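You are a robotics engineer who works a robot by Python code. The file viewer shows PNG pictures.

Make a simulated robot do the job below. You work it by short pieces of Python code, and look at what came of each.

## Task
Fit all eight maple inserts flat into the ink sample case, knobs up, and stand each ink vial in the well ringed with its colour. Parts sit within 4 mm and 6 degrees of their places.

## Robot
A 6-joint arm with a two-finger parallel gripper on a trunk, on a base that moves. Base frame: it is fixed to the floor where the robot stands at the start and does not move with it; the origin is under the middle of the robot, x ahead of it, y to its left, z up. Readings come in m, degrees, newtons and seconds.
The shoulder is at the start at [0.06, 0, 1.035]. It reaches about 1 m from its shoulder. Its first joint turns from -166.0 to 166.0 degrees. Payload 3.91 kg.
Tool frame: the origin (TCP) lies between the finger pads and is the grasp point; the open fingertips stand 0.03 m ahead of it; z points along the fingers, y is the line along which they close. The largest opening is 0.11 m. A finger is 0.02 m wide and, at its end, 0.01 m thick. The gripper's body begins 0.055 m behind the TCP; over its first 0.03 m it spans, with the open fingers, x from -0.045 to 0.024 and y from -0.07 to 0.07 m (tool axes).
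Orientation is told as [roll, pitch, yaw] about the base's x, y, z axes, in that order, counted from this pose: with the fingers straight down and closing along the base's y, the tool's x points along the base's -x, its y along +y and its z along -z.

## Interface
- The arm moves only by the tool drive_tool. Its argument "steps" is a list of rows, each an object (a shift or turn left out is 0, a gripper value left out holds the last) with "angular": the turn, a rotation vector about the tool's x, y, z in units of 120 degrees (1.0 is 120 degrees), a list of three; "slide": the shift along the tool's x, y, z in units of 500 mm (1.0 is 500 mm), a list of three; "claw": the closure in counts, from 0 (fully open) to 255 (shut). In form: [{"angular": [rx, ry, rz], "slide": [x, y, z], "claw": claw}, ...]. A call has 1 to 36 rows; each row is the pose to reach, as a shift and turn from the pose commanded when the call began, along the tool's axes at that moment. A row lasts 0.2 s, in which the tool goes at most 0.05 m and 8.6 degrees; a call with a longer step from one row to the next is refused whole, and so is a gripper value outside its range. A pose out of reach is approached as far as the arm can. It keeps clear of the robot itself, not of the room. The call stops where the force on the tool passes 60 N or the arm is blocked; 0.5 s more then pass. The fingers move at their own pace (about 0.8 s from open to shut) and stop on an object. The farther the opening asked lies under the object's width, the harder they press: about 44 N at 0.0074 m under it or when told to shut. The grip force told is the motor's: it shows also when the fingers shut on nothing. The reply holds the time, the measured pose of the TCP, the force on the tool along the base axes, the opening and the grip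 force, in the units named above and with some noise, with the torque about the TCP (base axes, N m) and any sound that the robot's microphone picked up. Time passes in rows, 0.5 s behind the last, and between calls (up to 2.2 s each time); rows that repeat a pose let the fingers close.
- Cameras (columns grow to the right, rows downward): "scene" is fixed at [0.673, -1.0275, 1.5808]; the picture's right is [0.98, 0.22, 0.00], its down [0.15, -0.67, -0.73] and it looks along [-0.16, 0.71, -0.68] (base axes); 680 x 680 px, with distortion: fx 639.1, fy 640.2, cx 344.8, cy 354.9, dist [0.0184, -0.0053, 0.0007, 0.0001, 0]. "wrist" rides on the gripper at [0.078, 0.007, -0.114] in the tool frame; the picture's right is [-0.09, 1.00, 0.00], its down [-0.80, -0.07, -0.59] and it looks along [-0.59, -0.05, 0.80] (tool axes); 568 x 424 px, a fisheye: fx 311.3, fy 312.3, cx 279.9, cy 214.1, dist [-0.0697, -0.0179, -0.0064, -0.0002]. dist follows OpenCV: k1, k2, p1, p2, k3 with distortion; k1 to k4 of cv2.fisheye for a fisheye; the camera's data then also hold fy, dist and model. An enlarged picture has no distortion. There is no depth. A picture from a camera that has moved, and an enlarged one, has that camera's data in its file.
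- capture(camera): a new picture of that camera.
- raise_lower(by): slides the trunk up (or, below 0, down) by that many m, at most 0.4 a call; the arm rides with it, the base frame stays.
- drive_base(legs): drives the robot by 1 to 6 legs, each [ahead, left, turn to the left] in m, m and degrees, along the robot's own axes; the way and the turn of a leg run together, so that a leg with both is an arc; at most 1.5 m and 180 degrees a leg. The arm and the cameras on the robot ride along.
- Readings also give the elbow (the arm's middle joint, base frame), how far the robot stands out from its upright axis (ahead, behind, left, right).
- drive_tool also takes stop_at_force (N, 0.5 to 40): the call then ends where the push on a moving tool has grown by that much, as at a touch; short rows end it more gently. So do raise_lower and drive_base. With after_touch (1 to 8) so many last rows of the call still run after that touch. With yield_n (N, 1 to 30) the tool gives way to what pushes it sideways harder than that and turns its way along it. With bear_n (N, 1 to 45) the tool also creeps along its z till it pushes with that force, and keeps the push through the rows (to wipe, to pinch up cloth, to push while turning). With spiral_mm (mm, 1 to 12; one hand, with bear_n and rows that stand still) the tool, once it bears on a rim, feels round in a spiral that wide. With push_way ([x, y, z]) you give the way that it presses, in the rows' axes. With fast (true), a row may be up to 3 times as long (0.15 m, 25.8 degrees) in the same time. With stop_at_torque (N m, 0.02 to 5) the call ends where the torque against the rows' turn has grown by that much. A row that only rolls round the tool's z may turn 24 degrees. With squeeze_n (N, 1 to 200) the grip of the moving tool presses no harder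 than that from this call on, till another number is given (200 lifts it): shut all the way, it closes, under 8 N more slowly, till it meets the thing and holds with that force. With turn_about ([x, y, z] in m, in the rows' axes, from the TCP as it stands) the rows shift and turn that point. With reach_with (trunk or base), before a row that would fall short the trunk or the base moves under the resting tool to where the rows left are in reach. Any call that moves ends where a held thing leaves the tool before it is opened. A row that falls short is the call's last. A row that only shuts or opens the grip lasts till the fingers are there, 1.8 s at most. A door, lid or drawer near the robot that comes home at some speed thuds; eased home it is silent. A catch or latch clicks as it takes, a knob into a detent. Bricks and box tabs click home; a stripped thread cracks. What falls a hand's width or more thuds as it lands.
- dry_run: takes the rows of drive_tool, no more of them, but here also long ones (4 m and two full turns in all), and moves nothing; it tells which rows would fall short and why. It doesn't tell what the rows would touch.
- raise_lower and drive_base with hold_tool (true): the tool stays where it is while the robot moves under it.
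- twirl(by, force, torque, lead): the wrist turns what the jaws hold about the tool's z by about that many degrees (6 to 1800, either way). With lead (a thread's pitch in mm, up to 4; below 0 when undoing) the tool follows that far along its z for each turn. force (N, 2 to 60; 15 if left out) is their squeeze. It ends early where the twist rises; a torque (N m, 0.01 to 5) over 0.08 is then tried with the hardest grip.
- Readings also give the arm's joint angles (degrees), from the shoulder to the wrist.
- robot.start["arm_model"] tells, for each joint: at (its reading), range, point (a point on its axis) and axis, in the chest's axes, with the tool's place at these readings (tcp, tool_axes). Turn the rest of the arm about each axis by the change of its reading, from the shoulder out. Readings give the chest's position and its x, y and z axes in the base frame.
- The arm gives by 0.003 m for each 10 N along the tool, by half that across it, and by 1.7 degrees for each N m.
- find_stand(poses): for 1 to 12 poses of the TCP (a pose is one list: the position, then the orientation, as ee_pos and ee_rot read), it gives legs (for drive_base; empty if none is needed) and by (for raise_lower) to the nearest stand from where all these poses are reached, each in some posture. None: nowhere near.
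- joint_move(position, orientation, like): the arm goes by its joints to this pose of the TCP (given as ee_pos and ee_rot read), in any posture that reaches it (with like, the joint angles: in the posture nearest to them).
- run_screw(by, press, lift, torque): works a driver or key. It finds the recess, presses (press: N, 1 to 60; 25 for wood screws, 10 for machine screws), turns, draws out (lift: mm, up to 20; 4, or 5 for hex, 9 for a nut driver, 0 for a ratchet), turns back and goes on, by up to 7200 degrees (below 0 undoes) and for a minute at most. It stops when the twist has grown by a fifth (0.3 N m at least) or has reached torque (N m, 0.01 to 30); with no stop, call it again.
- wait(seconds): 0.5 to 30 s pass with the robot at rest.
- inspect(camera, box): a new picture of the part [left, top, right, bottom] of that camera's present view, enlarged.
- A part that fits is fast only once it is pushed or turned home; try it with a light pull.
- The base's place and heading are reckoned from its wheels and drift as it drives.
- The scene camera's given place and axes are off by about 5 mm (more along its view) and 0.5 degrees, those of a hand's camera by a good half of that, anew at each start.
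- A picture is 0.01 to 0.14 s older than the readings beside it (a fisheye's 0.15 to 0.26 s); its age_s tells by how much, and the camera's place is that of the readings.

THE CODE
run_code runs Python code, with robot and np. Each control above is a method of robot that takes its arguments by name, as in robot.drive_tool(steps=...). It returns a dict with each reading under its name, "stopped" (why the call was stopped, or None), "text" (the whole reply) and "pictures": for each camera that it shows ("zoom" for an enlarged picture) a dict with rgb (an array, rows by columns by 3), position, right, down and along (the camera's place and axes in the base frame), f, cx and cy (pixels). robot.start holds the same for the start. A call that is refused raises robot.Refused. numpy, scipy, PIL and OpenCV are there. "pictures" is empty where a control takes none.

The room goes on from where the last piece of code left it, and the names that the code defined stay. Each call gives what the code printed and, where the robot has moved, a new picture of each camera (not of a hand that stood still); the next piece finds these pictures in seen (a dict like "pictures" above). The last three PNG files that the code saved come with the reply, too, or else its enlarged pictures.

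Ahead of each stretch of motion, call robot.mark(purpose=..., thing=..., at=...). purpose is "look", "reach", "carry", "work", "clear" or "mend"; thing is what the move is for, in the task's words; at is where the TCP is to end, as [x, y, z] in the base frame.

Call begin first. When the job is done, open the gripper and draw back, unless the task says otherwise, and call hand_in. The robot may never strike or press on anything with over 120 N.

Request:
begin()

```text
The code runs in /workdir/runs/start0.
t: 0.0
ee_pos: [0.378, -0.2231, 1.1789]
ee_rot: [0.0, -0.1, -0.1]
contact_force: [0.6, -0.2, 0.2]
torque: [0.01, 0.0, 0.08]
finger_gap: 0.1099
grip_force: 0.0
joint angles: [25.4, 10.4, 0.0, 85.0, 0.0, 84.6, -25.4]
elbow: [0.086, -0.0133, 1.4662]
trunk travel left (down, up): [-0.45, 0.09]
robot x, y, heading: [-0.0015, 0.0007, -0.1]
stands out: [0.45, 0.28, 0.28, 0.293]
chest position: [0.0003, -0.0006, 1.0343]
chest axes: [[1.0, 0.0, -0.0003], [0.0, 1.0, 0.0005], [0.0003, -0.0005, 1.0]]
at 0 s; pictures: scene, wrist
```

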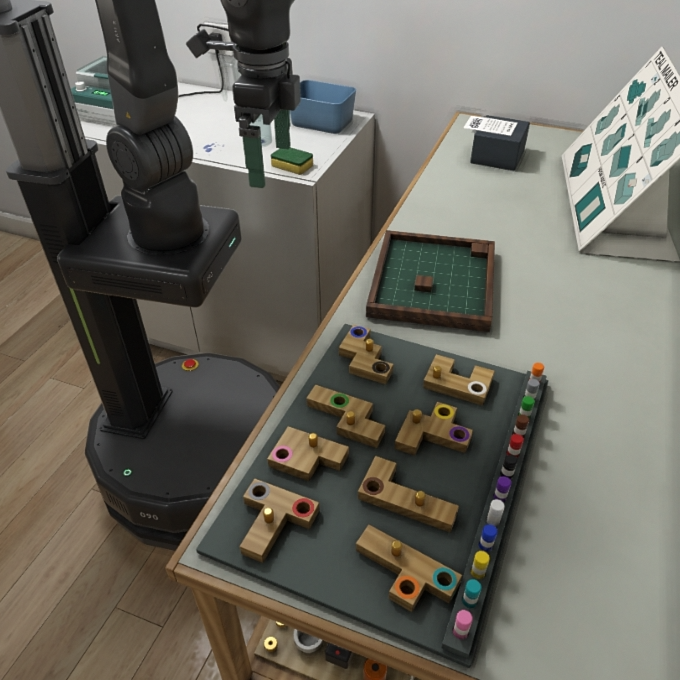

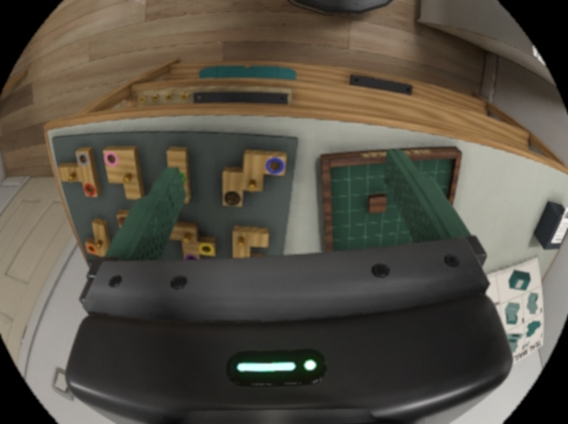

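```python
import numpy as np, cv2
from PIL import Image
print(robot.start.keys())
for k,v in robot.start.items():
    if k!='pictures': print(k,v)
for c,p in robot.start['pictures'].items():
    print(c,{k:v for k,v in p.items() if k!='rgb'})
Z={}
def zoom(name,box,cam='scene'):
    r=robot.inspect(camera=cam,box=box)
    p=r['pictures']['zoom']
    Z[name]=p
    Image.fromarray(p['rgb']).save(name+'.png')
    print(name,p['rgb'].shape,{k:v for k,v in p.items() if k!='rgb'})
    return p
zoom('case',[355,210,510,345]);
zoom('mat1',[290,310,510,490]);
zoom('mat2',[220,410,480,630]);
```

```text
dict_keys(['stopped', 'text', 't', 'ee_pos', 'ee_rot', 'contact_force', 'torque', 'finger_gap', 'grip_force', 'joint angles', 'elbow', 'trunk travel left (down, up)', 'robot x, y, heading', 'stands out', 'chest position', 'chest axes', 'pictures', 'arm_model'])
stopped None
text t: 0.0
ee_pos: [0.378, -0.2231, 1.1789]
ee_rot: [0.0, -0.1, -0.1]
contact_force: [0.6, -0.2, 0.2]
torque: [0.01, 0.0, 0.08]
finger_gap: 0.1099
grip_force: 0.0
joint angles: [25.4, 10.4, 0.0, 85.0, 0.0, 84.6, -25.4]
elbow: [0.086, -0.0133, 1.4662]
trunk travel left (down, up): [-0.45, 0.09]
robot x, y, heading: [-0.0015, 0.0007, -0.1]
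stands out: [0.45, 0.28, 0.28, 0.293]
chest position: [0.0003, -0.0006, 1.0343]
chest axes: [[1.0, 0.0, -0.0003], [0.0, 1.0, 0.0005], [0.0003, -0.0005, 1.0]]
t 0.0
ee_pos [0.378, -0.2231, 1.1789]
ee_rot [0.0, -0.1, -0.1]
contact_force [0.6, -0.2, 0.2]
torque [0.01, 0.0, 0.08]
finger_gap 0.1099
grip_force 0.0
joint angles [25.4, 10.4, 0.0, 85.0, 0.0, 84.6, -25.4]
elbow [0.086, -0.0133, 1.4662]
trunk travel left (down, up) [-0.45, 0.09]
robot x, y, heading [-0.0015, 0.0007, -0.1]
stands out [0.45, 0.28, 0.28, 0.293]
chest position [0.0003, -0.0006, 1.0343]
chest axes [[1.0, 0.0, -0.0003], [0.0, 1.0, 0.0005], [0.0003, -0.0005, 1.0]]
arm_model {'at': [25.42, 10.38, 0.0, 85.0, 0.0, 84.62, -25.41], 'range': [[-164.0, 164.0], [-84.0, 118.0], [0.0, 0.0], [2.0, 152.0], [-164.0, 164.0], [-115.0, 115.0], [-172.0, 172.0]], 'point': [[0.0597, 0.0004, -0.1799], [0.0597, 0.0005, 0.0001], [0.0806, -0.0094, 0.127], [0.0851, -0.0114, 0.4321], [0.1845, -0.0587, 0.3716], [0.3767, -0.2221, 0.3488], [0.3767, -0.2221, 0.2788]], 'axis': [[0.0003, -0.0005, -1.0], [0.4292, 0.9032, -0.0003], [0.0, 0.0, 0.0], [0.4292, 0.9032, -0.0003], [0.8993, -0.4273, -0.0932], [0.4292, 0.9032, -0.0004], [0.0004, -0.0006, -1.0]], 'slides': [False, False, False, False, False, False, False], 'tcp': [0.3768, -0.2222, 0.1438], 'tool_axes': [[-1.0, 0.0001, -0.0004], [0.0001, 1.0, -0.0006], [0.0004, -0.0006, -1.0]]}
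scene {'position': array([ 0.673 , -1.0275,  1.5808]), 'right': array([0.9764, 0.2162, 0.    ]), 'down': array([ 0.1479, -0.668 , -0.7294]), 'along': array([-0.1577,  0.7121, -0.6841]), 'f': 639.1, 'cx': 344.8, 'cy': 354.9, 'fy': 640.2, 'dist': array([ 0.0184, -0.0053,  0.0007,  0.0001,  0.    ]), 'model': 'radial', 'age_s': 0.11}
wrist {'position': array([ 0.3004, -0.2159,  1.2932]), 'right': array([8.710e-02, 9.962e-01, 5.000e-04]), 'down': array([ 0.8015, -0.0704,  0.5938]), 'along': array([ 0.5916, -0.0513, -0.8046]), 'f': 311.3, 'cx': 279.9, 'cy': 214.1, 'fy': 312.3, 'dist': array([-0.0697, -0.0179, -0.0064, -0.0002]), 'model': 'fisheye', 'age_s': 0.182}
case (680, 680, 3) {'position': array([ 0.673 , -1.0275,  1.5808]), 'right': array([0.9764, 0.2162, 0.    ]), 'down': array([ 0.1479, -0.668 , -0.7294]), 'along': array([-0.1577,  0.7121, -0.6841]), 'f': 2807.6, 'cx': -44.9, 'cy': 679.2, 'age_s': 0.11}
mat1 (680, 680, 3) {'position': array([ 0.673 , -1.0275,  1.5808]), 'right': array([0.9764, 0.2162, 0.    ]), 'down': array([ 0.1479, -0.668 , -0.7294]), 'along': array([-0.1577,  0.7121, -0.6841]), 'f': 1977.1, 'cx': 169.5, 'cy': 200.9, 'age_s': 0.11}
mat2 (680, 680, 3) {'position': array([ 0.673 , -1.0275,  1.5808]), 'right': array([0.9764, 0.2162, 0.    ]), 'down': array([ 0.1479, -0.668 , -0.7294]), 'along': array([-0.1577,  0.7121, -0.6841]), 'f': 1673.1, 'cx': 326.3, 'cy': -90.0, 'age_s': 0.11}
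at 0 s; pictures: case.png, mat1.png, mat2.png
```

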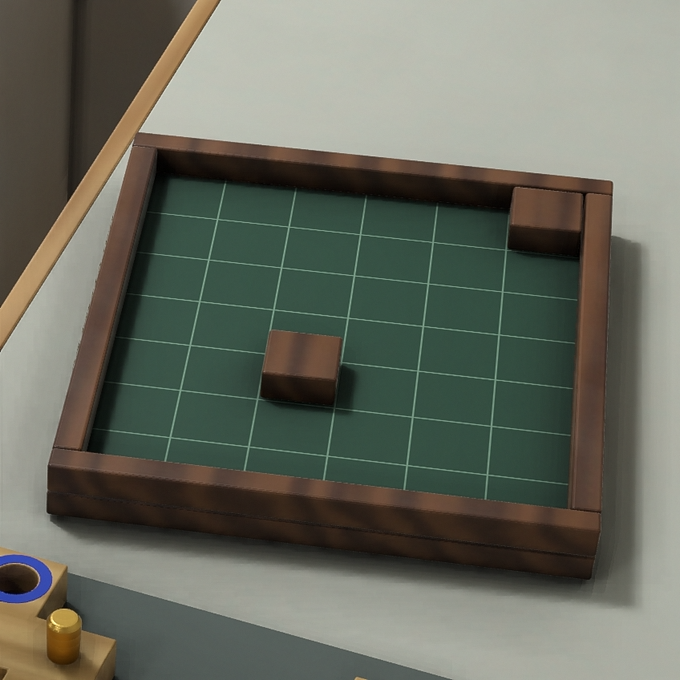

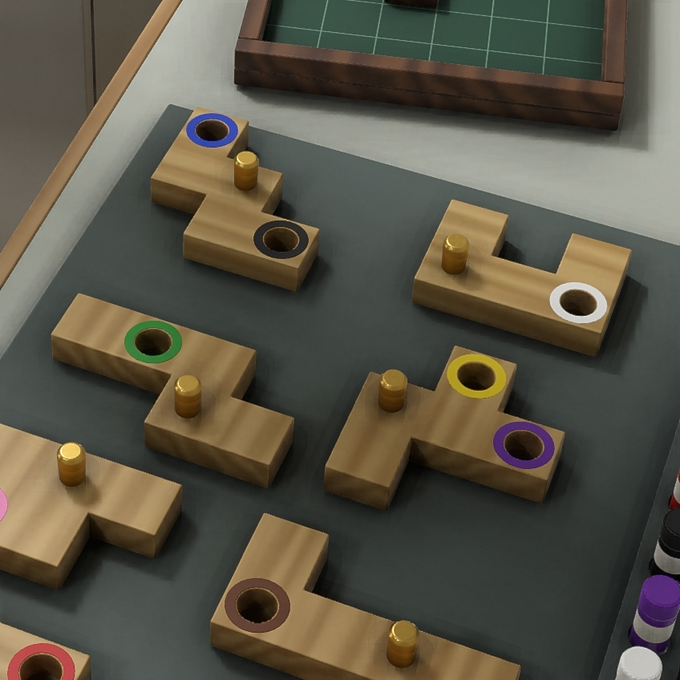

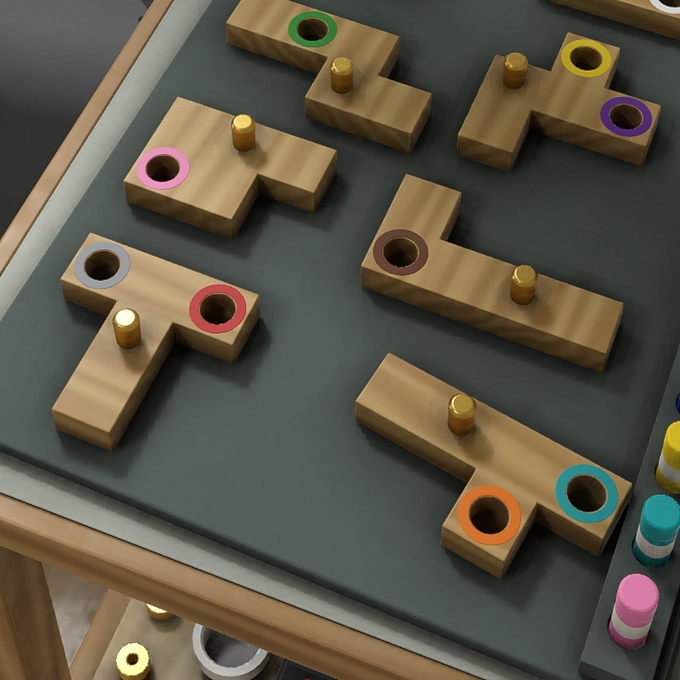

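```python
zoom('rack1',[455,350,595,490]);
zoom('rack2',[415,470,605,660]);
zoom('w0',[30,90,330,300],'wrist');
```

```text
rack1 (680, 680, 3) {'position': array([ 0.673 , -1.0275,  1.5808]), 'right': array([0.9764, 0.2162, 0.    ]), 'down': array([ 0.1479, -0.668 , -0.7294]), 'along': array([-0.1577,  0.7121, -0.6841]), 'f': 3113.6, 'cx': -535.8, 'cy': 24.0, 'age_s': 0.11}
rack2 (680, 680, 3) {'position': array([ 0.673 , -1.0275,  1.5808]), 'right': array([0.9764, 0.2162, 0.    ]), 'down': array([ 0.1479, -0.668 , -0.7294]), 'along': array([-0.1577,  0.7121, -0.6841]), 'f': 2294.7, 'cx': -251.0, 'cy': -409.5, 'age_s': 0.11}
w0 (568, 568, 3) {'position': array([ 0.3004, -0.2159,  1.2932]), 'right': array([8.710e-02, 9.962e-01, 5.000e-04]), 'down': array([ 0.8015, -0.0704,  0.5938]), 'along': array([ 0.5916, -0.0513, -0.8046]), 'f': 372.5, 'cx': 502.9, 'cy': 329.3, 'age_s': 0.182}
at 0 s; pictures: rack1.png, rack2.png, w0.png
```

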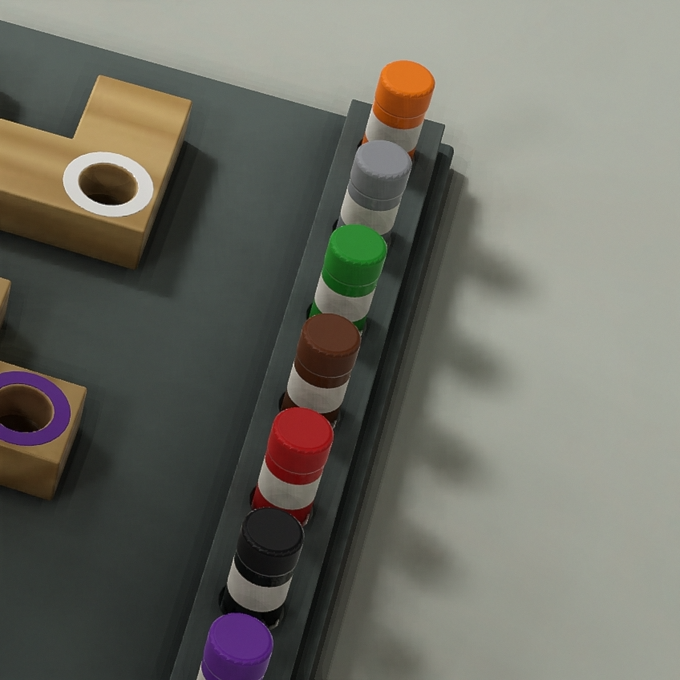

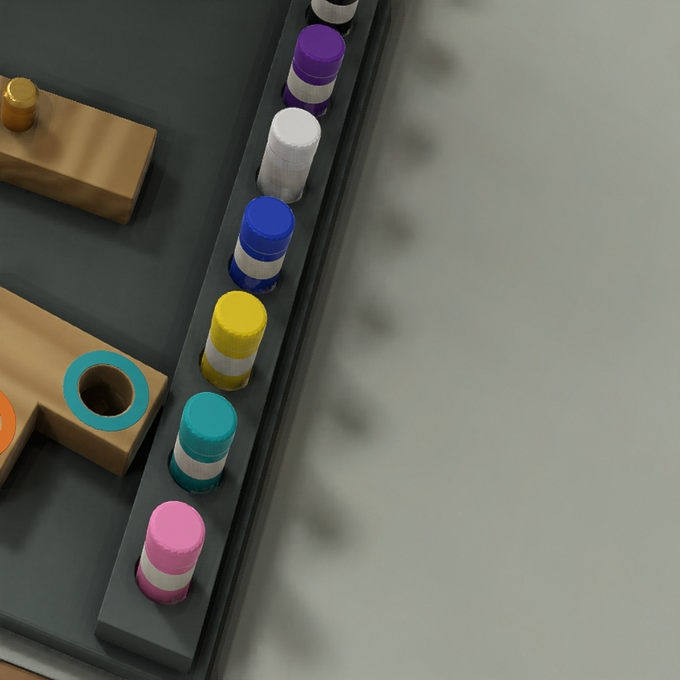

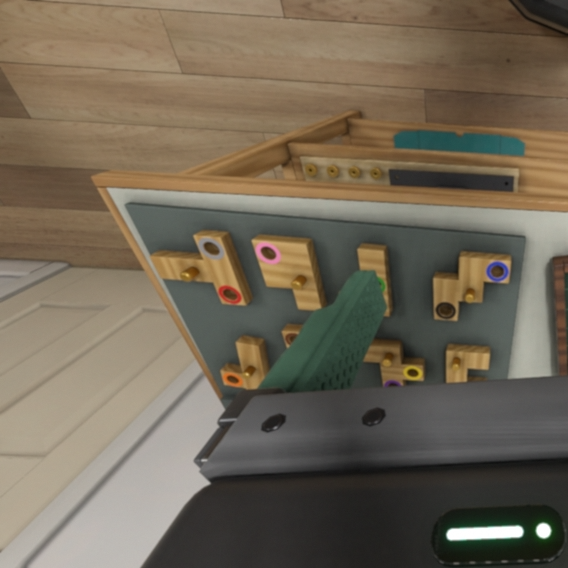

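```python
def ray(p,u,v):
    f=p['f']; fy=p.get('fy',f)
    if 'dist' in p and p.get('model')=='fisheye':
        K=np.array([[f,0,p['cx']],[0,fy,p['cy']],[0,0,1.]])
        xy=cv2.fisheye.undistortPoints(np.array([[[u,v]]],float),K,np.array(p['dist'],float))[0,0]
    elif 'dist' in p:
        K=np.array([[f,0,p['cx']],[0,fy,p['cy']],[0,0,1.]])
        xy=cv2.undistortPoints(np.array([[[u,v]]],float),K,np.array(p['dist'],float))[0,0]
    else:
        xy=np.array([(u-p['cx'])/f,(v-p['cy'])/fy])
    d=xy[0]*np.array(p['right'])+xy[1]*np.array(p['down'])+np.array(p['along'])
    return np.array(p['position'],float),d/np.linalg.norm(d)
def proj(p,X):
    X=np.atleast_2d(np.array(X,float))-np.array(p['position'])
    c=np.stack([X@np.array(p['right']),X@np.array(p['down']),X@np.array(p['along'])],1)
    f=p['f']; fy=p.get('fy',f)
    x=c[:,0]/c[:,2]; y=c[:,1]/c[:,2]
    if 'dist' in p and p.get('model')=='fisheye':
        r=np.hypot(c[:,0],c[:,1]); th=np.arctan2(r,c[:,2]); k=p['dist']
        td=th*(1+k[0]*th**2+k[1]*th**4+k[2]*th**6+k[3]*th**8)
        x=c[:,0]/r*td; y=c[:,1]/r*td
    elif 'dist' in p:
        k1,k2,p1,p2,k3=p['dist']; r2=x*x+y*y; s=1+k1*r2+k2*r2**2+k3*r2**3
        x,y=x*s+2*p1*x*y+p2*(r2+2*x*x), y*s+p1*(r2+2*y*y)+2*p2*x*y
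    return np.stack([f*x+p['cx'],fy*y+p['cy']],1)
def onz(p,u,v,z):
    o,d=ray(p,u,v); return o+d*(z-o[2])/d[2]
def tri(obs):
    A=np.zeros((3,3));b=np.zeros(3); R=[]
    for p,u,v in obs:
        o,d=ray(p,u,v); M=np.eye(3)-np.outer(d,d); A+=M; b+=M@o; R.append((o,M))
    X=np.linalg.solve(A,b)
    return X,[np.linalg.norm(M@(X-o)) for o,M in R]
print(tri([(Z['mat1'],212,130),(Z['w0'],497.5,271)]))
print(tri([(Z['mat1'],281,239),(Z['w0'],445,310)]))
print(tri([(Z['mat2'],163,168),(Z['w0'],269,252)]))
print(tri([(Z['mat2'],102,265),(Z['w0'],212,247)]))
print(tri([(Z['mat2'],217,308),(Z['w0'],231,294)]))
print(tri([(Z['mat1'],476,376),(Z['w0'],413,372)]))
zoom('wcase',[305,125,475,270],'wrist');
zoom('wW',[195,125,305,235],'wrist');
zoom('wTP',[45,120,165,240],'wrist');
```

```text
(array([ 0.51885295, -0.23958731,  0.87808599]), [np.float64(0.0034976169145869256), np.float64(0.0034976169145870023)])
(array([ 0.57015235, -0.31502889,  0.87865741]), [np.float64(0.003421751494527498), np.float64(0.003421751494527491)])
(array([ 0.46803757, -0.51054573,  0.87892771]), [np.float64(0.0024111474948602914), np.float64(0.0024111474948603053)])
(array([ 0.45575304, -0.57525183,  0.878721  ]), [np.float64(0.002148020469516275), np.float64(0.0021480204695163542)])
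(array([ 0.51926732, -0.58684803,  0.87869842]), [np.float64(0.0013781496247881255), np.float64(0.0013781496247880828)])
(array([ 0.67751967, -0.38450811,  0.87702014]), [np.float64(0.002483652877662203), np.float64(0.0024836528776619573)])
wcase (568, 568, 3) {'position': array([ 0.3004, -0.2159,  1.2932]), 'right': array([8.710e-02, 9.962e-01, 5.000e-04]), 'down': array([ 0.8015, -0.0704,  0.5938]), 'along': array([ 0.5916, -0.0513, -0.8046]), 'f': 794.4, 'cx': -64.5, 'cy': 340.2, 'age_s': 0.182}
wW (568, 568, 3) {'position': array([ 0.3004, -0.2159,  1.2932]), 'right': array([8.710e-02, 9.962e-01, 5.000e-04]), 'down': array([ 0.8015, -0.0704,  0.5938]), 'along': array([ 0.5916, -0.0513, -0.8046]), 'f': 1513.5, 'cx': 441.2, 'cy': 462.2, 'age_s': 0.182}
wTP (568, 568, 3) {'position': array([ 0.3004, -0.2159,  1.2932]), 'right': array([8.710e-02, 9.962e-01, 5.000e-04]), 'down': array([ 0.8015, -0.0704,  0.5938]), 'along': array([ 0.5916, -0.0513, -0.8046]), 'f': 802.2, 'cx': 882.6, 'cy': 414.7, 'age_s': 0.182}
at 0 s; pictures: wcase.png, wW.png, wTP.png
```

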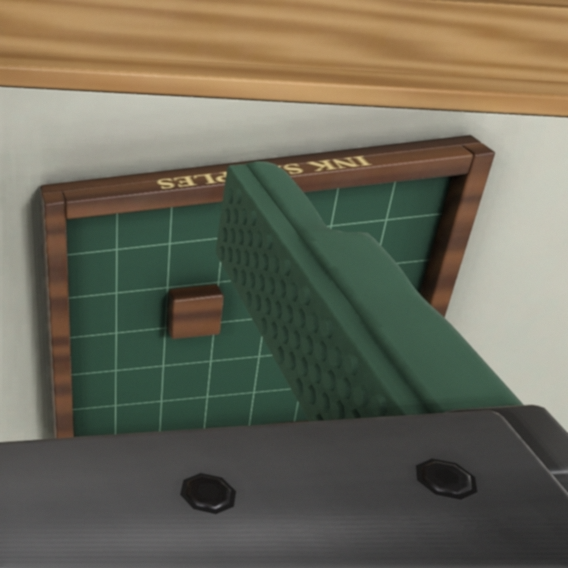

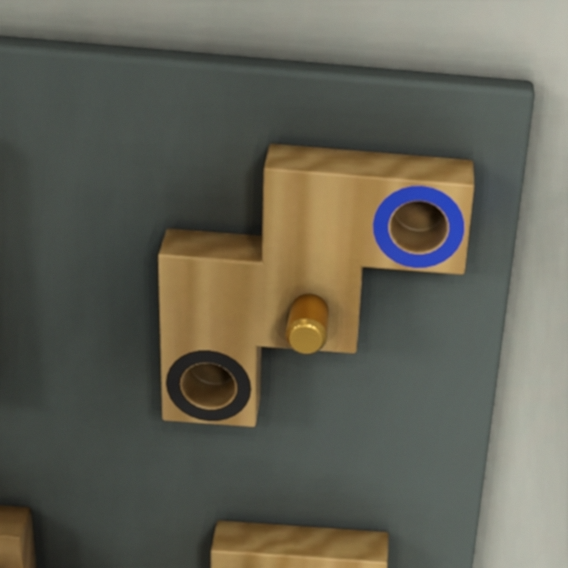

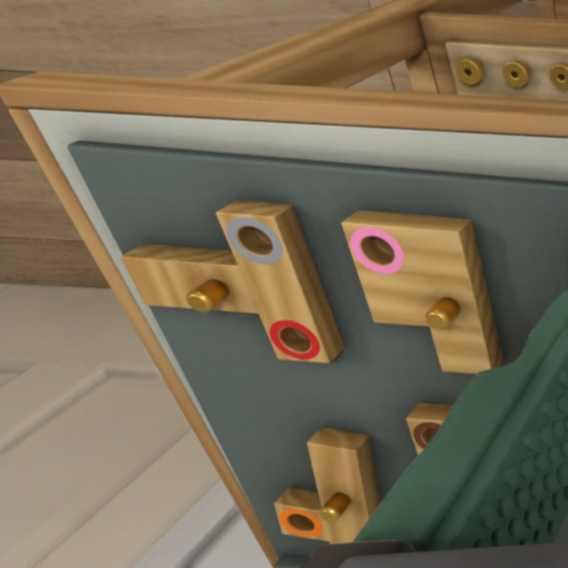

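```python
def tiles(cam,x0,y0,x1,y1,size,step):
    out=[]
    for y in range(y0,y1,step):
        for x in range(x0,x1,step):
            W,H=(680,680) if cam=='scene' else (568,424)
            xx=min(x,W-size); yy=min(y,H-size)
            out.append(robot.inspect(camera=cam,box=[xx,yy,xx+size,yy+size])['pictures']['zoom'])
    return out
def ortho(ps,x0,x1,y0,y1,z,res):
    # image: columns -> +x, rows -> -y (top view)
    xs=np.arange(x0,x1,res); ys=np.arange(y1,y0,-res)
    X,Y=np.meshgrid(xs,ys); P=np.stack([X.ravel(),Y.ravel(),np.full(X.size,z)],1)
    out=np.zeros(X.shape+(3,),np.uint8); best=np.full(X.shape,-1e9)
    for p in ps:
        uv=proj(p,P); H,W=p['rgb'].shape[:2]
        u=uv[:,0].reshape(X.shape).astype(np.float32); v=uv[:,1].reshape(X.shape).astype(np.float32)
        m=np.minimum(np.minimum(u,W-1-u),np.minimum(v,H-1-v))
        ok=(m>0)&(m>best)
        if not ok.any(): continue
        im=cv2.remap(p['rgb'],u,v,cv2.INTER_LINEAR)
        out[ok]=im[ok]; best[ok]=m[ok]
    return out
import time
t=time.time()
S0=tiles('scene',220,310,560,660,114,90)+tiles('scene',355,215,510,330,114,60)
print(len(S0),time.time()-t)
im=ortho(S0,0.40,0.86,-0.72,-0.20,0.878,0.0005)
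Image.fromarray(im).save('o1.png')
im=ortho(S0,0.46,0.80,-0.20,0.14,0.862,0.0004)
Image.fromarray(im).save('o2.png')
```

```text
22 14.841664791107178
at 0 s; pictures: o1.png, o2.png
```

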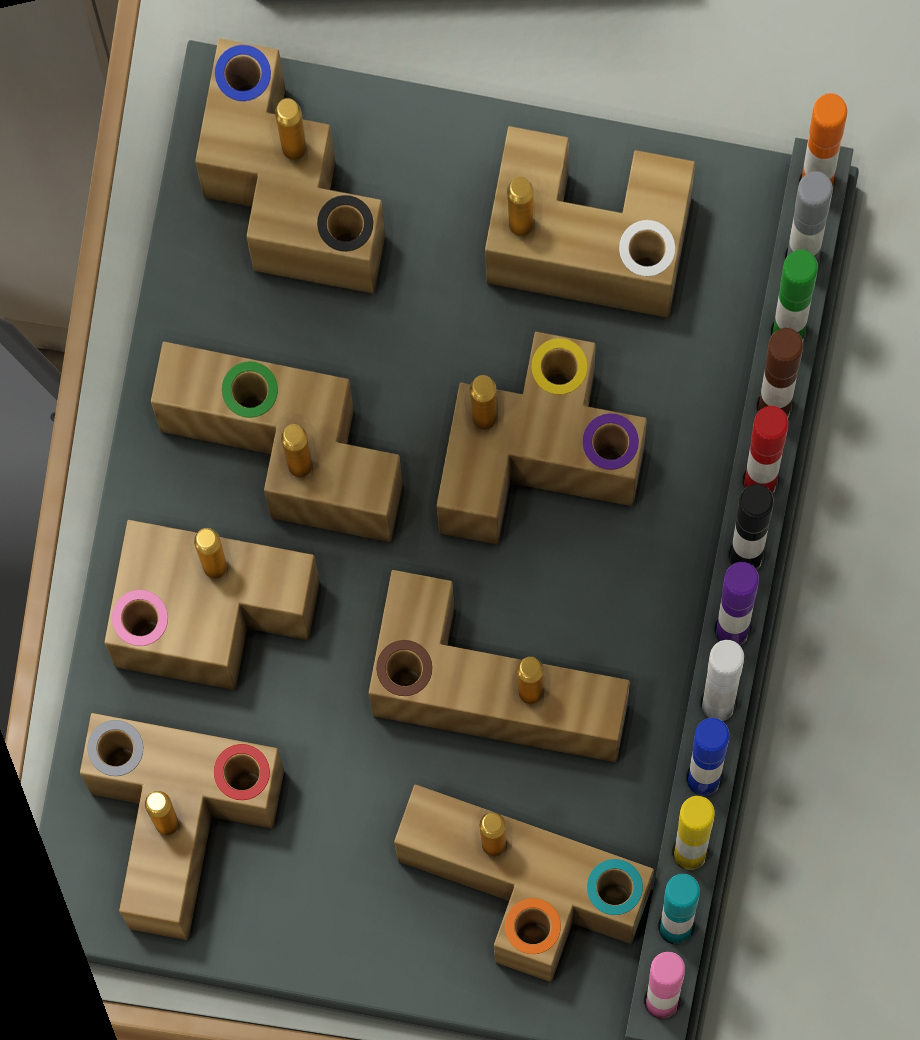

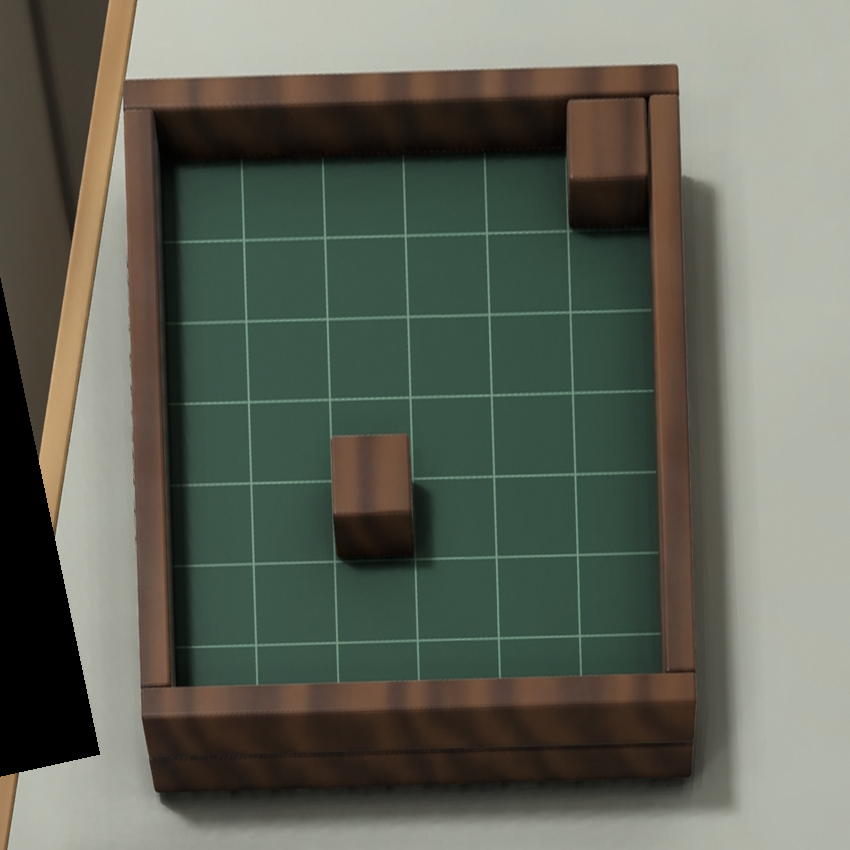

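```python
# cells as (col,row) with row going down (-y); convert to (i,j) with j up
PC={'W':dict(c=[(0,0),(0,1),(1,1),(1,2),(2,2)],k=(1,1),w={'blue':(0,0),'black':(2,2)}),
'U':dict(c=[(0,0),(2,0),(0,1),(1,1),(2,1)],k=(0,1),w={'white':(2,1)}),
'N':dict(c=[(0,0),(1,0),(2,0),(2,1),(3,1)],k=(2,1),w={'green':(1,0)}),
'F':dict(c=[(1,0),(0,1),(1,1),(2,1),(0,2)],k=(0,1),w={'yellow':(1,0),'purple':(2,1)}),
'P':dict(c=[(0,0),(1,0),(2,0),(0,1),(1,1)],k=(1,0),w={'pink':(0,1)}),
'L':dict(c=[(0,0),(0,1),(1,1),(2,1),(3,1)],k=(2,1),w={'brown':(0,1)}),
'T':dict(c=[(0,0),(1,0),(2,0),(1,1),(1,2)],k=(1,1),w={'grey':(0,0),'red':(2,0)}),
'Y':dict(c=[(0,0),(1,0),(2,0),(3,0),(2,1)],k=(1,0),w={'teal':(3,0),'orange':(2,1)})}
for n,d in PC.items():
    k=d['k']; f=lambda c:(c[0]-k[0],-(c[1]-k[1]))
    d['cells']=[f(c) for c in d['c']]; d['wells']={a:f(c) for a,c in d['w'].items()}
def rq(c,q):
    x,y=c
    for _ in range(q%4): x,y=-y,x
    return (x,y)
blocked={(5,6),(2,2)}
free={(i,j) for i in range(6) for j in range(7)}-blocked
pl={}
for n,d in PC.items():
    pl[n]=[]
    for q in range(4):
        for (i,j) in free:
            s=frozenset((i+rq(c,q)[0],j+rq(c,q)[1]) for c in d['cells'])
            if s<=free: pl[n].append((q,(i,j),s))
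sols=[]
def rec(rem,left,cur):
    if not left: sols.append(dict(cur)); return
    c=min(rem)
    for n in left:
        for q,k,s in pl[n]:
            if c in s and s<=rem:
                cur[n]=(q,k,s); rec(rem-s,left-{n},cur); del cur[n]
rec(frozenset(free),frozenset(PC),{})
print(len(sols))
for s in sols:
    g={c:n for n,(q,k,cs) in s.items() for c in cs}; ks={k for q,k,cs in s.values()}
    for j in range(6,-1,-1): print(' '.join((g.get((i,j),'#') if (i,j) in ks else g.get((i,j),'#').lower()) for i in range(6)))
    print({n:(q,k) for n,(q,k,cs) in s.items()})
W0=tiles('wrist',45,120,300,260,96,70)+tiles('wrist',310,135,470,250,96,70)
im=ortho(W0,0.40,0.80,-0.72,0.10,0.878,0.0007)
Image.fromarray(im).save('o1.png')
```

```text
1
y l L l l #
y y w w l t
Y w W t T t
y w n n n t
U u # f N n
u f f F p p
u u f p P p
{'U': (3, (0, 2)), 'Y': (1, (0, 4)), 'F': (2, (3, 1)), 'W': (3, (2, 4)), 'L': (2, (2, 6)), 'N': (0, (4, 2)), 'P': (2, (4, 0)), 'T': (3, (4, 4))}
at 0 s; pictures: o1.png
```

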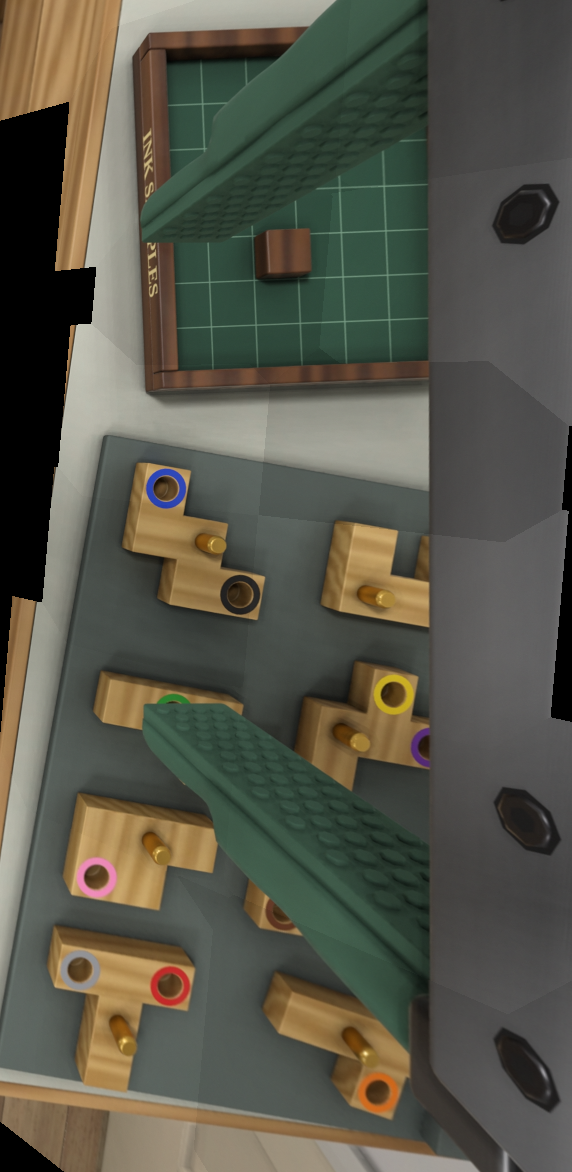

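```python
from scipy.optimize import least_squares
from scipy.spatial.transform import Rotation as Rot
from scipy.ndimage import gaussian_filter1d, map_coordinates
SOL=sols[0]
def sample(ps,P):
    P=np.asarray(P,float); sh=P.shape[:-1]; P=P.reshape(-1,3)
    out=np.full((len(P),3),np.nan); best=np.full(len(P),0.5)
    for p in ps:
        dep=(P-np.array(p['position']))@np.array(p['along'])
        uv=proj(p,P); H,W=p['rgb'].shape[:2]
        m=np.minimum(np.minimum(uv[:,0],W-1-uv[:,0]),np.minimum(uv[:,1],H-1-uv[:,1]))
        m=np.where(m>2,m+p['f']*0.5,m-3)
        ok=(m>best)&(dep>0)
        if not ok.any(): continue
        for c in range(3): out[ok,c]=map_coordinates(p['rgb'][:,:,c],[uv[ok,1],uv[ok,0]],order=1,output=float)
        best[ok]=m[ok]
    return out.reshape(sh+(3,))
def edge_off(prof,ts,sig=1.5):
    # prof: n x m x 3 ; returns offset of strongest colour edge and its strength
    g=gaussian_filter1d(np.nan_to_num(prof),sig,axis=1,order=1,mode='nearest'); s=np.linalg.norm(g,axis=2)
    bad=np.isnan(prof).any(axis=(1,2))
    i=np.argmax(s[:,1:-1],1)+1; r=np.arange(len(s))
    a,b,c=s[r,i-1],s[r,i],s[r,i+1]; d=np.clip(0.5*(a-c)/(a-2*b+c-1e-9),-1,1)
    b=np.where(bad,0,b)
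    return ts[i]+d*(ts[1]-ts[0]),b
def circfit(Q,r0=None,tol=0.00025,it=200):
    rng=np.random.default_rng(0); best=None
    def ls(Q):
        A=np.c_[2*Q,np.ones(len(Q))]; s=np.linalg.lstsq(A,(Q**2).sum(1),rcond=None)[0]
        return s[:2],np.sqrt(max(s[2]+s[:2]@s[:2],1e-12))
    m=Q.mean(0); Q=Q-m
    for _ in range(it):
        c,r=ls(Q[rng.choice(len(Q),3,replace=False)])
        if r0 and abs(r-r0)>0.06*r0+0.0003: continue
        inl=abs(np.linalg.norm(Q-c,axis=1)-r)<tol
        if best is None or inl.sum()>best.sum(): best=inl
    if best is None: return None
    for _ in range(3):
        c,r=ls(Q[best]); e=np.linalg.norm(Q-c,axis=1)-r; best=abs(e)<tol
        if best.sum()<5: return None
    return c+m,r,best,e[best].std()
def ring(ps,c,z,r0=0.014,w=0.003,n=90,tol=0.00025):
    c=np.array(c[:2],float); a=np.linspace(0,2*np.pi,n,endpoint=False); D=np.c_[np.cos(a),np.sin(a)]
    res=None
    for ww in (w,0.0012,0.0007):
        ts=np.arange(-ww,ww+1e-9,0.0001)
        P=c+D[:,None,:]*(r0+ts)[None,:,None]; P=np.concatenate([P,np.full(P.shape[:2]+(1,),z)],2)
        o,s=edge_off(sample(ps,P),ts,2); ok=s>1.0
        if ok.sum()<20: return None
        res=circfit((c+D*(r0+o)[:,None])[ok],r0,tol)
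        if res is None: return None
        c=res[0]; r0=res[1]
    return np.r_[c,z],r0,res[2].sum()/n,res[3]
def o2w(u,v): return np.array([0.40+u*0.0005,-0.20-v*0.0005])
R0={'blue':(243,72),'black':(345,223),'white':(647,247),'green':(250,389),'yellow':(559,365),'purple':(610,441),'pink':(139,617),'brown':(404,667),'grey':(115,747),'red':(242,771),'teal':(615,886),'orange':(532,925)}
RS={};RW={}
for n,uv in R0.items():
    RS[n]=ring(S0,o2w(*uv),0.878); print(n,RS[n])
    print('   inner',ring(S0,RS[n][0],0.878,0.0093,0.0015))
for a,b,k in [('blue','black',8**.5),('yellow','purple',2**.5),('grey','red',2),('teal','orange',2**.5)]:
    print(a,b,np.linalg.norm(RS[a][0]-RS[b][0])/k)
```

```text
blue (array([ 0.5212164 , -0.23629602,  0.878     ]), np.float64(0.014056370119809291), np.float64(1.0), np.float64(4.983904886250252e-05))
   inner (array([ 0.52133015, -0.23613295,  0.878     ]), np.float64(0.00910175725973256), np.float64(0.8777777777777778), np.float64(0.00010767949593616129))
black (array([ 0.57241654, -0.3114548 ,  0.878     ]), np.float64(0.014041013202159619), np.float64(1.0), np.float64(4.479955611377186e-05))
   inner (array([ 0.57242549, -0.31138325,  0.878     ]), np.float64(0.009206800095846247), np.float64(0.8666666666666667), np.float64(9.979667810124168e-05))
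white (array([ 0.72332967, -0.32374853,  0.878     ]), np.float64(0.01399627572378835), np.float64(1.0), np.float64(4.068983259962981e-05))
   inner (array([ 0.72333072, -0.32374019,  0.878     ]), np.float64(0.009214355969212062), np.float64(1.0), np.float64(6.532268898773694e-05))
green (array([ 0.52467691, -0.39456207,  0.878     ]), np.float64(0.01406626642352263), np.float64(1.0), np.float64(3.732950273701831e-05))
   inner (array([ 0.52484098, -0.39442761,  0.878     ]), np.float64(0.009088488112894994), np.float64(0.8888888888888888), np.float64(0.00010899840678533037))
yellow (array([ 0.67941612, -0.3828439 ,  0.878     ]), np.float64(0.013940366449151266), np.float64(1.0), np.float64(4.7685503479211334e-05))
   inner (array([ 0.67938456, -0.38281855,  0.878     ]), np.float64(0.009164347265845517), np.float64(0.9333333333333333), np.float64(0.00011082898184252074))
purple (array([ 0.70510625, -0.4205663 ,  0.878     ]), np.float64(0.014044321178801587), np.float64(1.0), np.float64(4.158460620602518e-05))
   inner (array([ 0.7051742 , -0.42041301,  0.878     ]), np.float64(0.009122956287431037), np.float64(0.8888888888888888), np.float64(0.0001215438722707134))
pink (array([ 0.46959178, -0.50857766,  0.878     ]), np.float64(0.013848962726796948), np.float64(1.0), np.float64(5.058048664301296e-05))
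   inner (array([ 0.46960315, -0.50847259,  0.878     ]), np.float64(0.009269303208317523), np.float64(0.8444444444444444), np.float64(8.056427571056725e-05))
brown (array([ 0.60194402, -0.5338005 ,  0.878     ]), np.float64(0.014053130712620848), np.float64(1.0), np.float64(3.620981446550876e-05))
   inner (array([ 0.60206995, -0.53361209,  0.878     ]), np.float64(0.009042461457347722), np.float64(0.9333333333333333), np.float64(0.0001069557893394119))
grey (array([ 0.45748738, -0.57384979,  0.878     ]), np.float64(0.014121331387857022), np.float64(0.8888888888888888), np.float64(4.233332027701216e-05))
   inner (array([ 0.45750926, -0.57404267,  0.878     ]), np.float64(0.008800170544994023), np.float64(1.0), np.float64(4.562459171495523e-05))
red (array([ 0.52063653, -0.5858367 ,  0.878     ]), np.float64(0.014082137352321866), np.float64(1.0), np.float64(4.3705573080652034e-05))
   inner (array([ 0.52065872, -0.58599485,  0.878     ]), np.float64(0.008768879530749066), np.float64(0.9222222222222223), np.float64(4.043386503154053e-05))
teal (array([ 0.70718018, -0.64330065,  0.878     ]), np.float64(0.0140179441774058), np.float64(1.0), np.float64(3.43679741545863e-05))
   inner (array([ 0.70707021, -0.64303129,  0.878     ]), np.float64(0.009131559696626339), np.float64(0.8555555555555555), np.float64(9.466036545067439e-05))
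orange (array([ 0.66621681, -0.66288095,  0.878     ]), np.float64(0.01406362273516286), np.float64(0.9333333333333333), np.float64(3.816161587544521e-05))
   inner (array([ 0.66611302, -0.66300356,  0.878     ]), np.float64(0.00877243901585858), np.float64(0.9777777777777777), np.float64(6.219147495521496e-05))
blue black 0.03215256066952553
yellow purple 0.03227198733640716
grey red 0.03213837485946293
teal orange 0.03210440205658419
at 0 s; pictures: none, as the robot has not moved
```

```python
def R2(a): c,s=np.cos(a),np.sin(a); return np.array([[c,-s],[s,c]])
def outline(cells):
    S=set(cells); E=[]
    for (i,j) in cells:
        for n in [(1,0),(-1,0),(0,1),(0,-1)]:
            if (i+n[0],j+n[1]) not in S: E.append((np.array([i,j],float),np.array(n,float)))
    return E
def piece_edges(ps,name,pose,z,pitch=0.032,g=0.001,w=0.002):
    R=R2(pose[2]); out=[]
    ts=np.arange(-w,w+1e-9,0.0001)
    for c,n in outline(PC[name]['cells']):
        t=np.array([-n[1],n[0]]); s=np.linspace(-0.011,0.011,12)
        L=c*pitch+n*(pitch/2-g)+s[:,None]*t
        P=(L[:,None,:]+ts[None,:,None]*n)@R.T+pose[:2]; P=np.concatenate([P,np.full(P.shape[:2]+(1,),z)],2)
        o,st=edge_off(sample(ps,P),ts,2)
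        out.append((c,n,np.median(o),np.std(o),np.median(st)))
    return out
P0={}
guess={'W':-9,'U':-11,'N':-11,'F':-11,'P':-11,'L':-10,'T':-11,'Y':-19.5}
for n,d in PC.items():
    ws=list(d['wells'].items())
    a=np.radians(guess[n])
    if len(ws)==2:
        v=RS[ws[1][0]][0][:2]-RS[ws[0][0]][0][:2]; u=np.subtract(ws[1][1],ws[0][1]); a=np.arctan2(u[0]*v[1]-u[1]*v[0],u@v)
    k=np.mean([RS[c][0][:2]-R2(a)@np.array(ij)*0.03215 for c,ij in ws],0)
    P0[n]=np.r_[k,a]; print(n,k,np.degrees(a))
for n in 'WTF':
    print(n)
    for c,nn,o,sd,st in piece_edges(S0,n,P0[n],0.878,0.03215): print('  ',c,nn,'%.2f %.2f %.1f'%(o*1e3,sd*1e3,st))
zoom('a',[335,320,405,390]);zoom('b',[435,585,505,655]);zoom('c',[440,225,510,295]);
```

```text
W [ 0.54681647 -0.27387541] -10.73628200247215
U [ 0.66021104 -0.31147951] -11.0
N [ 0.55010172 -0.43225589] -11.0
F [ 0.64188486 -0.40850821] -10.74392517320606
P [ 0.50728561 -0.48315285] -11.0
L [ 0.66526716 -0.54496608] -10.0
T [ 0.48306633 -0.61142924] -10.747960624579973
Y [ 0.64657961 -0.62187332] -19.45241455132727
W
   [-1.  1.] [1. 0.] 0.09 0.77 13.6
   [-1.  1.] [-1.  0.] 0.21 0.35 21.9
   [-1.  1.] [0. 1.] -0.60 0.66 9.1
   [-1.  0.] [-1.  0.] 0.17 0.02 23.0
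   [-1.  0.] [ 0. -1.] 0.96 0.05 8.8
   [0. 0.] [1. 0.] 0.13 0.11 11.4
   [0. 0.] [0. 1.] -0.12 0.78 10.4
   [ 0. -1.] [-1.  0.] 0.19 0.02 28.2
   [ 0. -1.] [ 0. -1.] 0.96 0.03 9.4
   [ 1. -1.] [1. 0.] -0.51 0.83 12.8
   [ 1. -1.] [0. 1.] -0.15 0.39 25.7
   [ 1. -1.] [ 0. -1.] -0.05 1.21 11.4
T
   [-1.  1.] [-1.  0.] 0.14 0.01 24.4
   [-1.  1.] [0. 1.] 0.06 0.03 27.8
   [-1.  1.] [ 0. -1.] 0.49 0.85 14.4
   [0. 1.] [0. 1.] 0.05 0.02 28.3
   [1. 1.] [1. 0.] -0.45 0.84 15.7
   [1. 1.] [0. 1.] 0.04 0.02 23.8
   [1. 1.] [ 0. -1.] 0.48 0.91 14.5
   [0. 0.] [1. 0.] 0.26 0.09 14.0
   [0. 0.] [-1.  0.] 0.11 0.03 32.4
   [ 0. -1.] [1. 0.] 0.09 0.12 14.4
   [ 0. -1.] [-1.  0.] 0.07 0.01 25.1
   [ 0. -1.] [ 0. -1.] 0.40 0.01 11.7
F
   [1. 1.] [1. 0.] 0.11 0.49 9.7
   [1. 1.] [-1.  0.] 0.29 0.03 21.2
   [1. 1.] [0. 1.] -0.18 0.02 17.7
   [0. 0.] [-1.  0.] 0.24 0.03 18.7
   [0. 0.] [0. 1.] -0.11 1.03 6.6
   [1. 0.] [ 0. -1.] 1.00 0.23 7.8
   [2. 0.] [1. 0.] -0.51 1.03 11.7
   [2. 0.] [0. 1.] -0.09 0.03 18.3
   [2. 0.] [ 0. -1.] -0.05 1.23 8.2
   [ 0. -1.] [1. 0.] 0.25 0.04 5.5
   [ 0. -1.] [-1.  0.] 0.21 0.02 24.0
   [ 0. -1.] [ 0. -1.] 0.96 0.04 8.0
a (680, 680, 3) {'position': array([ 0.673 , -1.0275,  1.5808]), 'right': array([0.9764, 0.2162, 0.    ]), 'down': array([ 0.1479, -0.668 , -0.7294]), 'along': array([-0.1577,  0.7121, -0.6841]), 'f': 6212.5, 'cx': 94.9, 'cy': 339.1, 'age_s': 0.11}
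b (680, 680, 3) {'position': array([ 0.673 , -1.0275,  1.5808]), 'right': array([0.9764, 0.2162, 0.    ]), 'down': array([ 0.1479, -0.668 , -0.7294]), 'along': array([-0.1577,  0.7121, -0.6841]), 'f': 6227.3, 'cx': -874.7, 'cy': -2226.6, 'age_s': 0.11}
c (680, 680, 3) {'position': array([ 0.673 , -1.0275,  1.5808]), 'right': array([0.9764, 0.2162, 0.    ]), 'down': array([ 0.1479, -0.668 , -0.7294]), 'along': array([-0.1577,  0.7121, -0.6841]), 'f': 6219.8, 'cx': -925.7, 'cy': 1261.5, 'age_s': 0.11}
at 0 s; pictures: a.png, b.png, c.png
```

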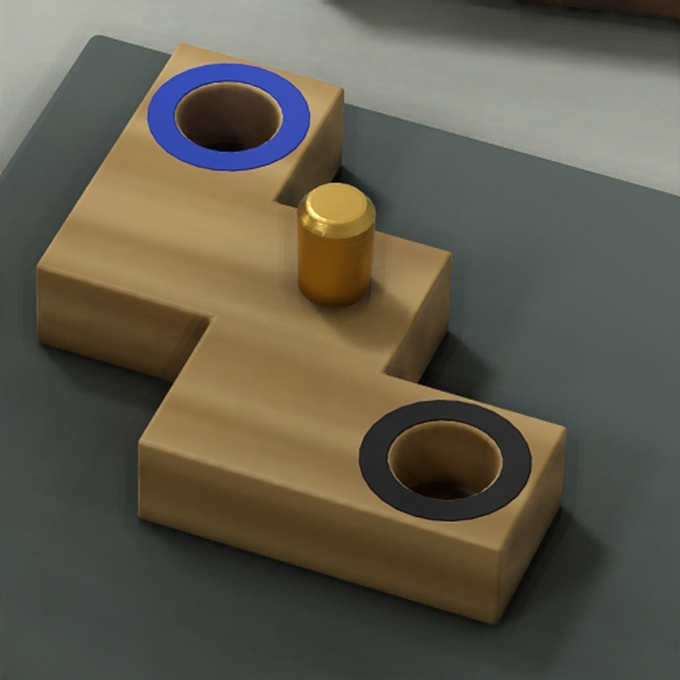

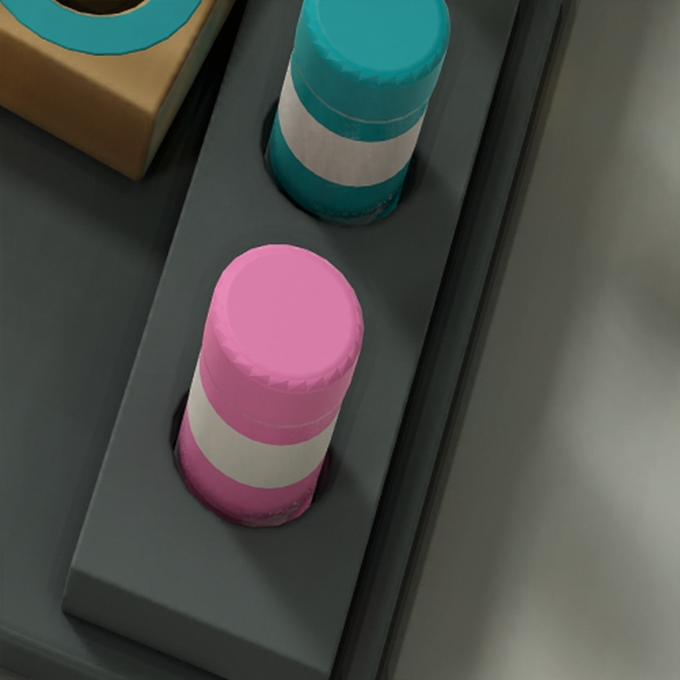

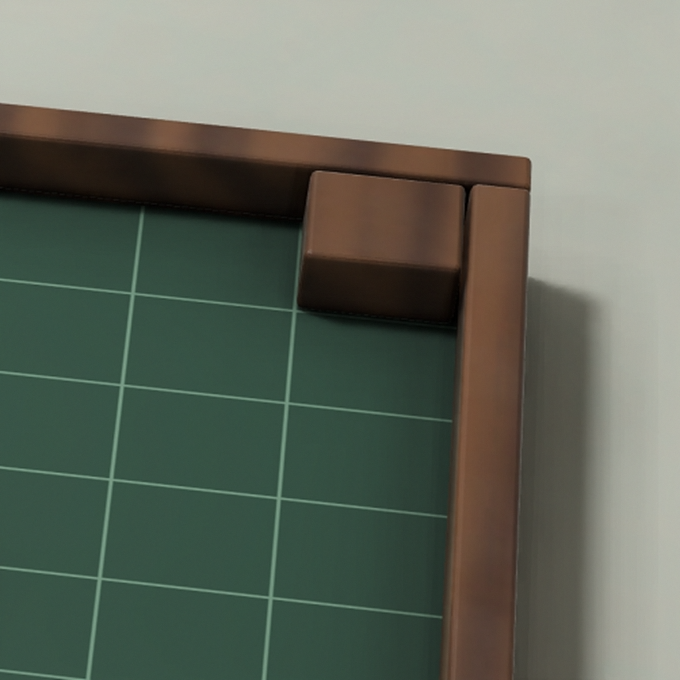

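```python
PITCH=0.032
def ridge(ps,c,dirv,z,w,span=(0.004,0.012)):
    n=np.array([-dirv[1],dirv[0]]); ts=np.arange(-w,w+1e-9,0.0001); res=[]
    for sg in (-1,1):
        s=sg*np.linspace(span[0],span[1],9)
        P=c+s[:,None,None]*dirv+ts[None,:,None]*n; P=np.concatenate([P,np.full(P.shape[:2]+(1,),z)],2)
        I=sample(ps,P)
        if np.isnan(I).any(): return None
        g=np.median(I.mean(2),0); a=gaussian_filter1d(g,3,mode='nearest')-gaussian_filter1d(g,14,mode='nearest')
        i=np.argmax(a[4:-4])+4
        if a[i]<5: return None
        col=np.median(I[:,max(i-12,0)],0)
        if not(col[1]>col[0]+6): return None
        d=0.5*(a[i-1]-a[i+1])/(a[i-1]-2*a[i]+a[i+1]); res.append(ts[i]+d*0.0001)
    if abs(res[0]-res[1])>0.0005: return None
    return np.mean(res)*n
def cross(ps,c,th,z,w=0.004):
    c=np.array(c[:2],float); ex=np.array([np.cos(th),np.sin(th)]); ey=np.array([-ex[1],ex[0]])
    for ww in (w,0.002):
        a=ridge(ps,c,ex,z,ww); b=ridge(ps,c,ey,z,ww)
        if a is None or b is None: return None
        c=c+a+b
    return np.r_[c,z]
# grid node (i,j): corner between cells; cell (i,j) centre = node+(.5,.5)
n00=np.array([0.46+257*0.0004,0.14-645*0.0004]) # node (1,1)
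GS={}
for i in range(1,6):
    for j in range(1,7):
        c=n00+R2(np.radians(1.6))@np.array([i-1,j-1])*0.0324
        r=cross(S0,c,np.radians(1.6),0.862)
        if r is not None: GS[(i,j)]=r
print(len(GS))
A=np.array([[1,i,j] for i,j in GS]);B=np.array([v[:2] for v in GS.values()])
M=np.linalg.lstsq(A,B,rcond=None)[0]; print(M,np.abs(A@M-B).max())
print(robot.find_stand(poses=[[0.73,-0.70,0.93,0,0,-10],[0.70,0.06,0.95,0,0,0],[0.48,-0.61,0.91,0,0,0],[0.81,-0.28,0.93,0,0,-10]])['text'])
help(robot.mark)
```

```text
25
[[ 0.5307818  -0.15116335]
 [ 0.03239423  0.00090708]
 [-0.00096128  0.03238476]] 0.00012502902936673
legs: [[0.15, -0.3, 0.0]]
by: 0.0
Help on function call in module __main__:

call(**given)
at 0 s; pictures: scene, wrist
```

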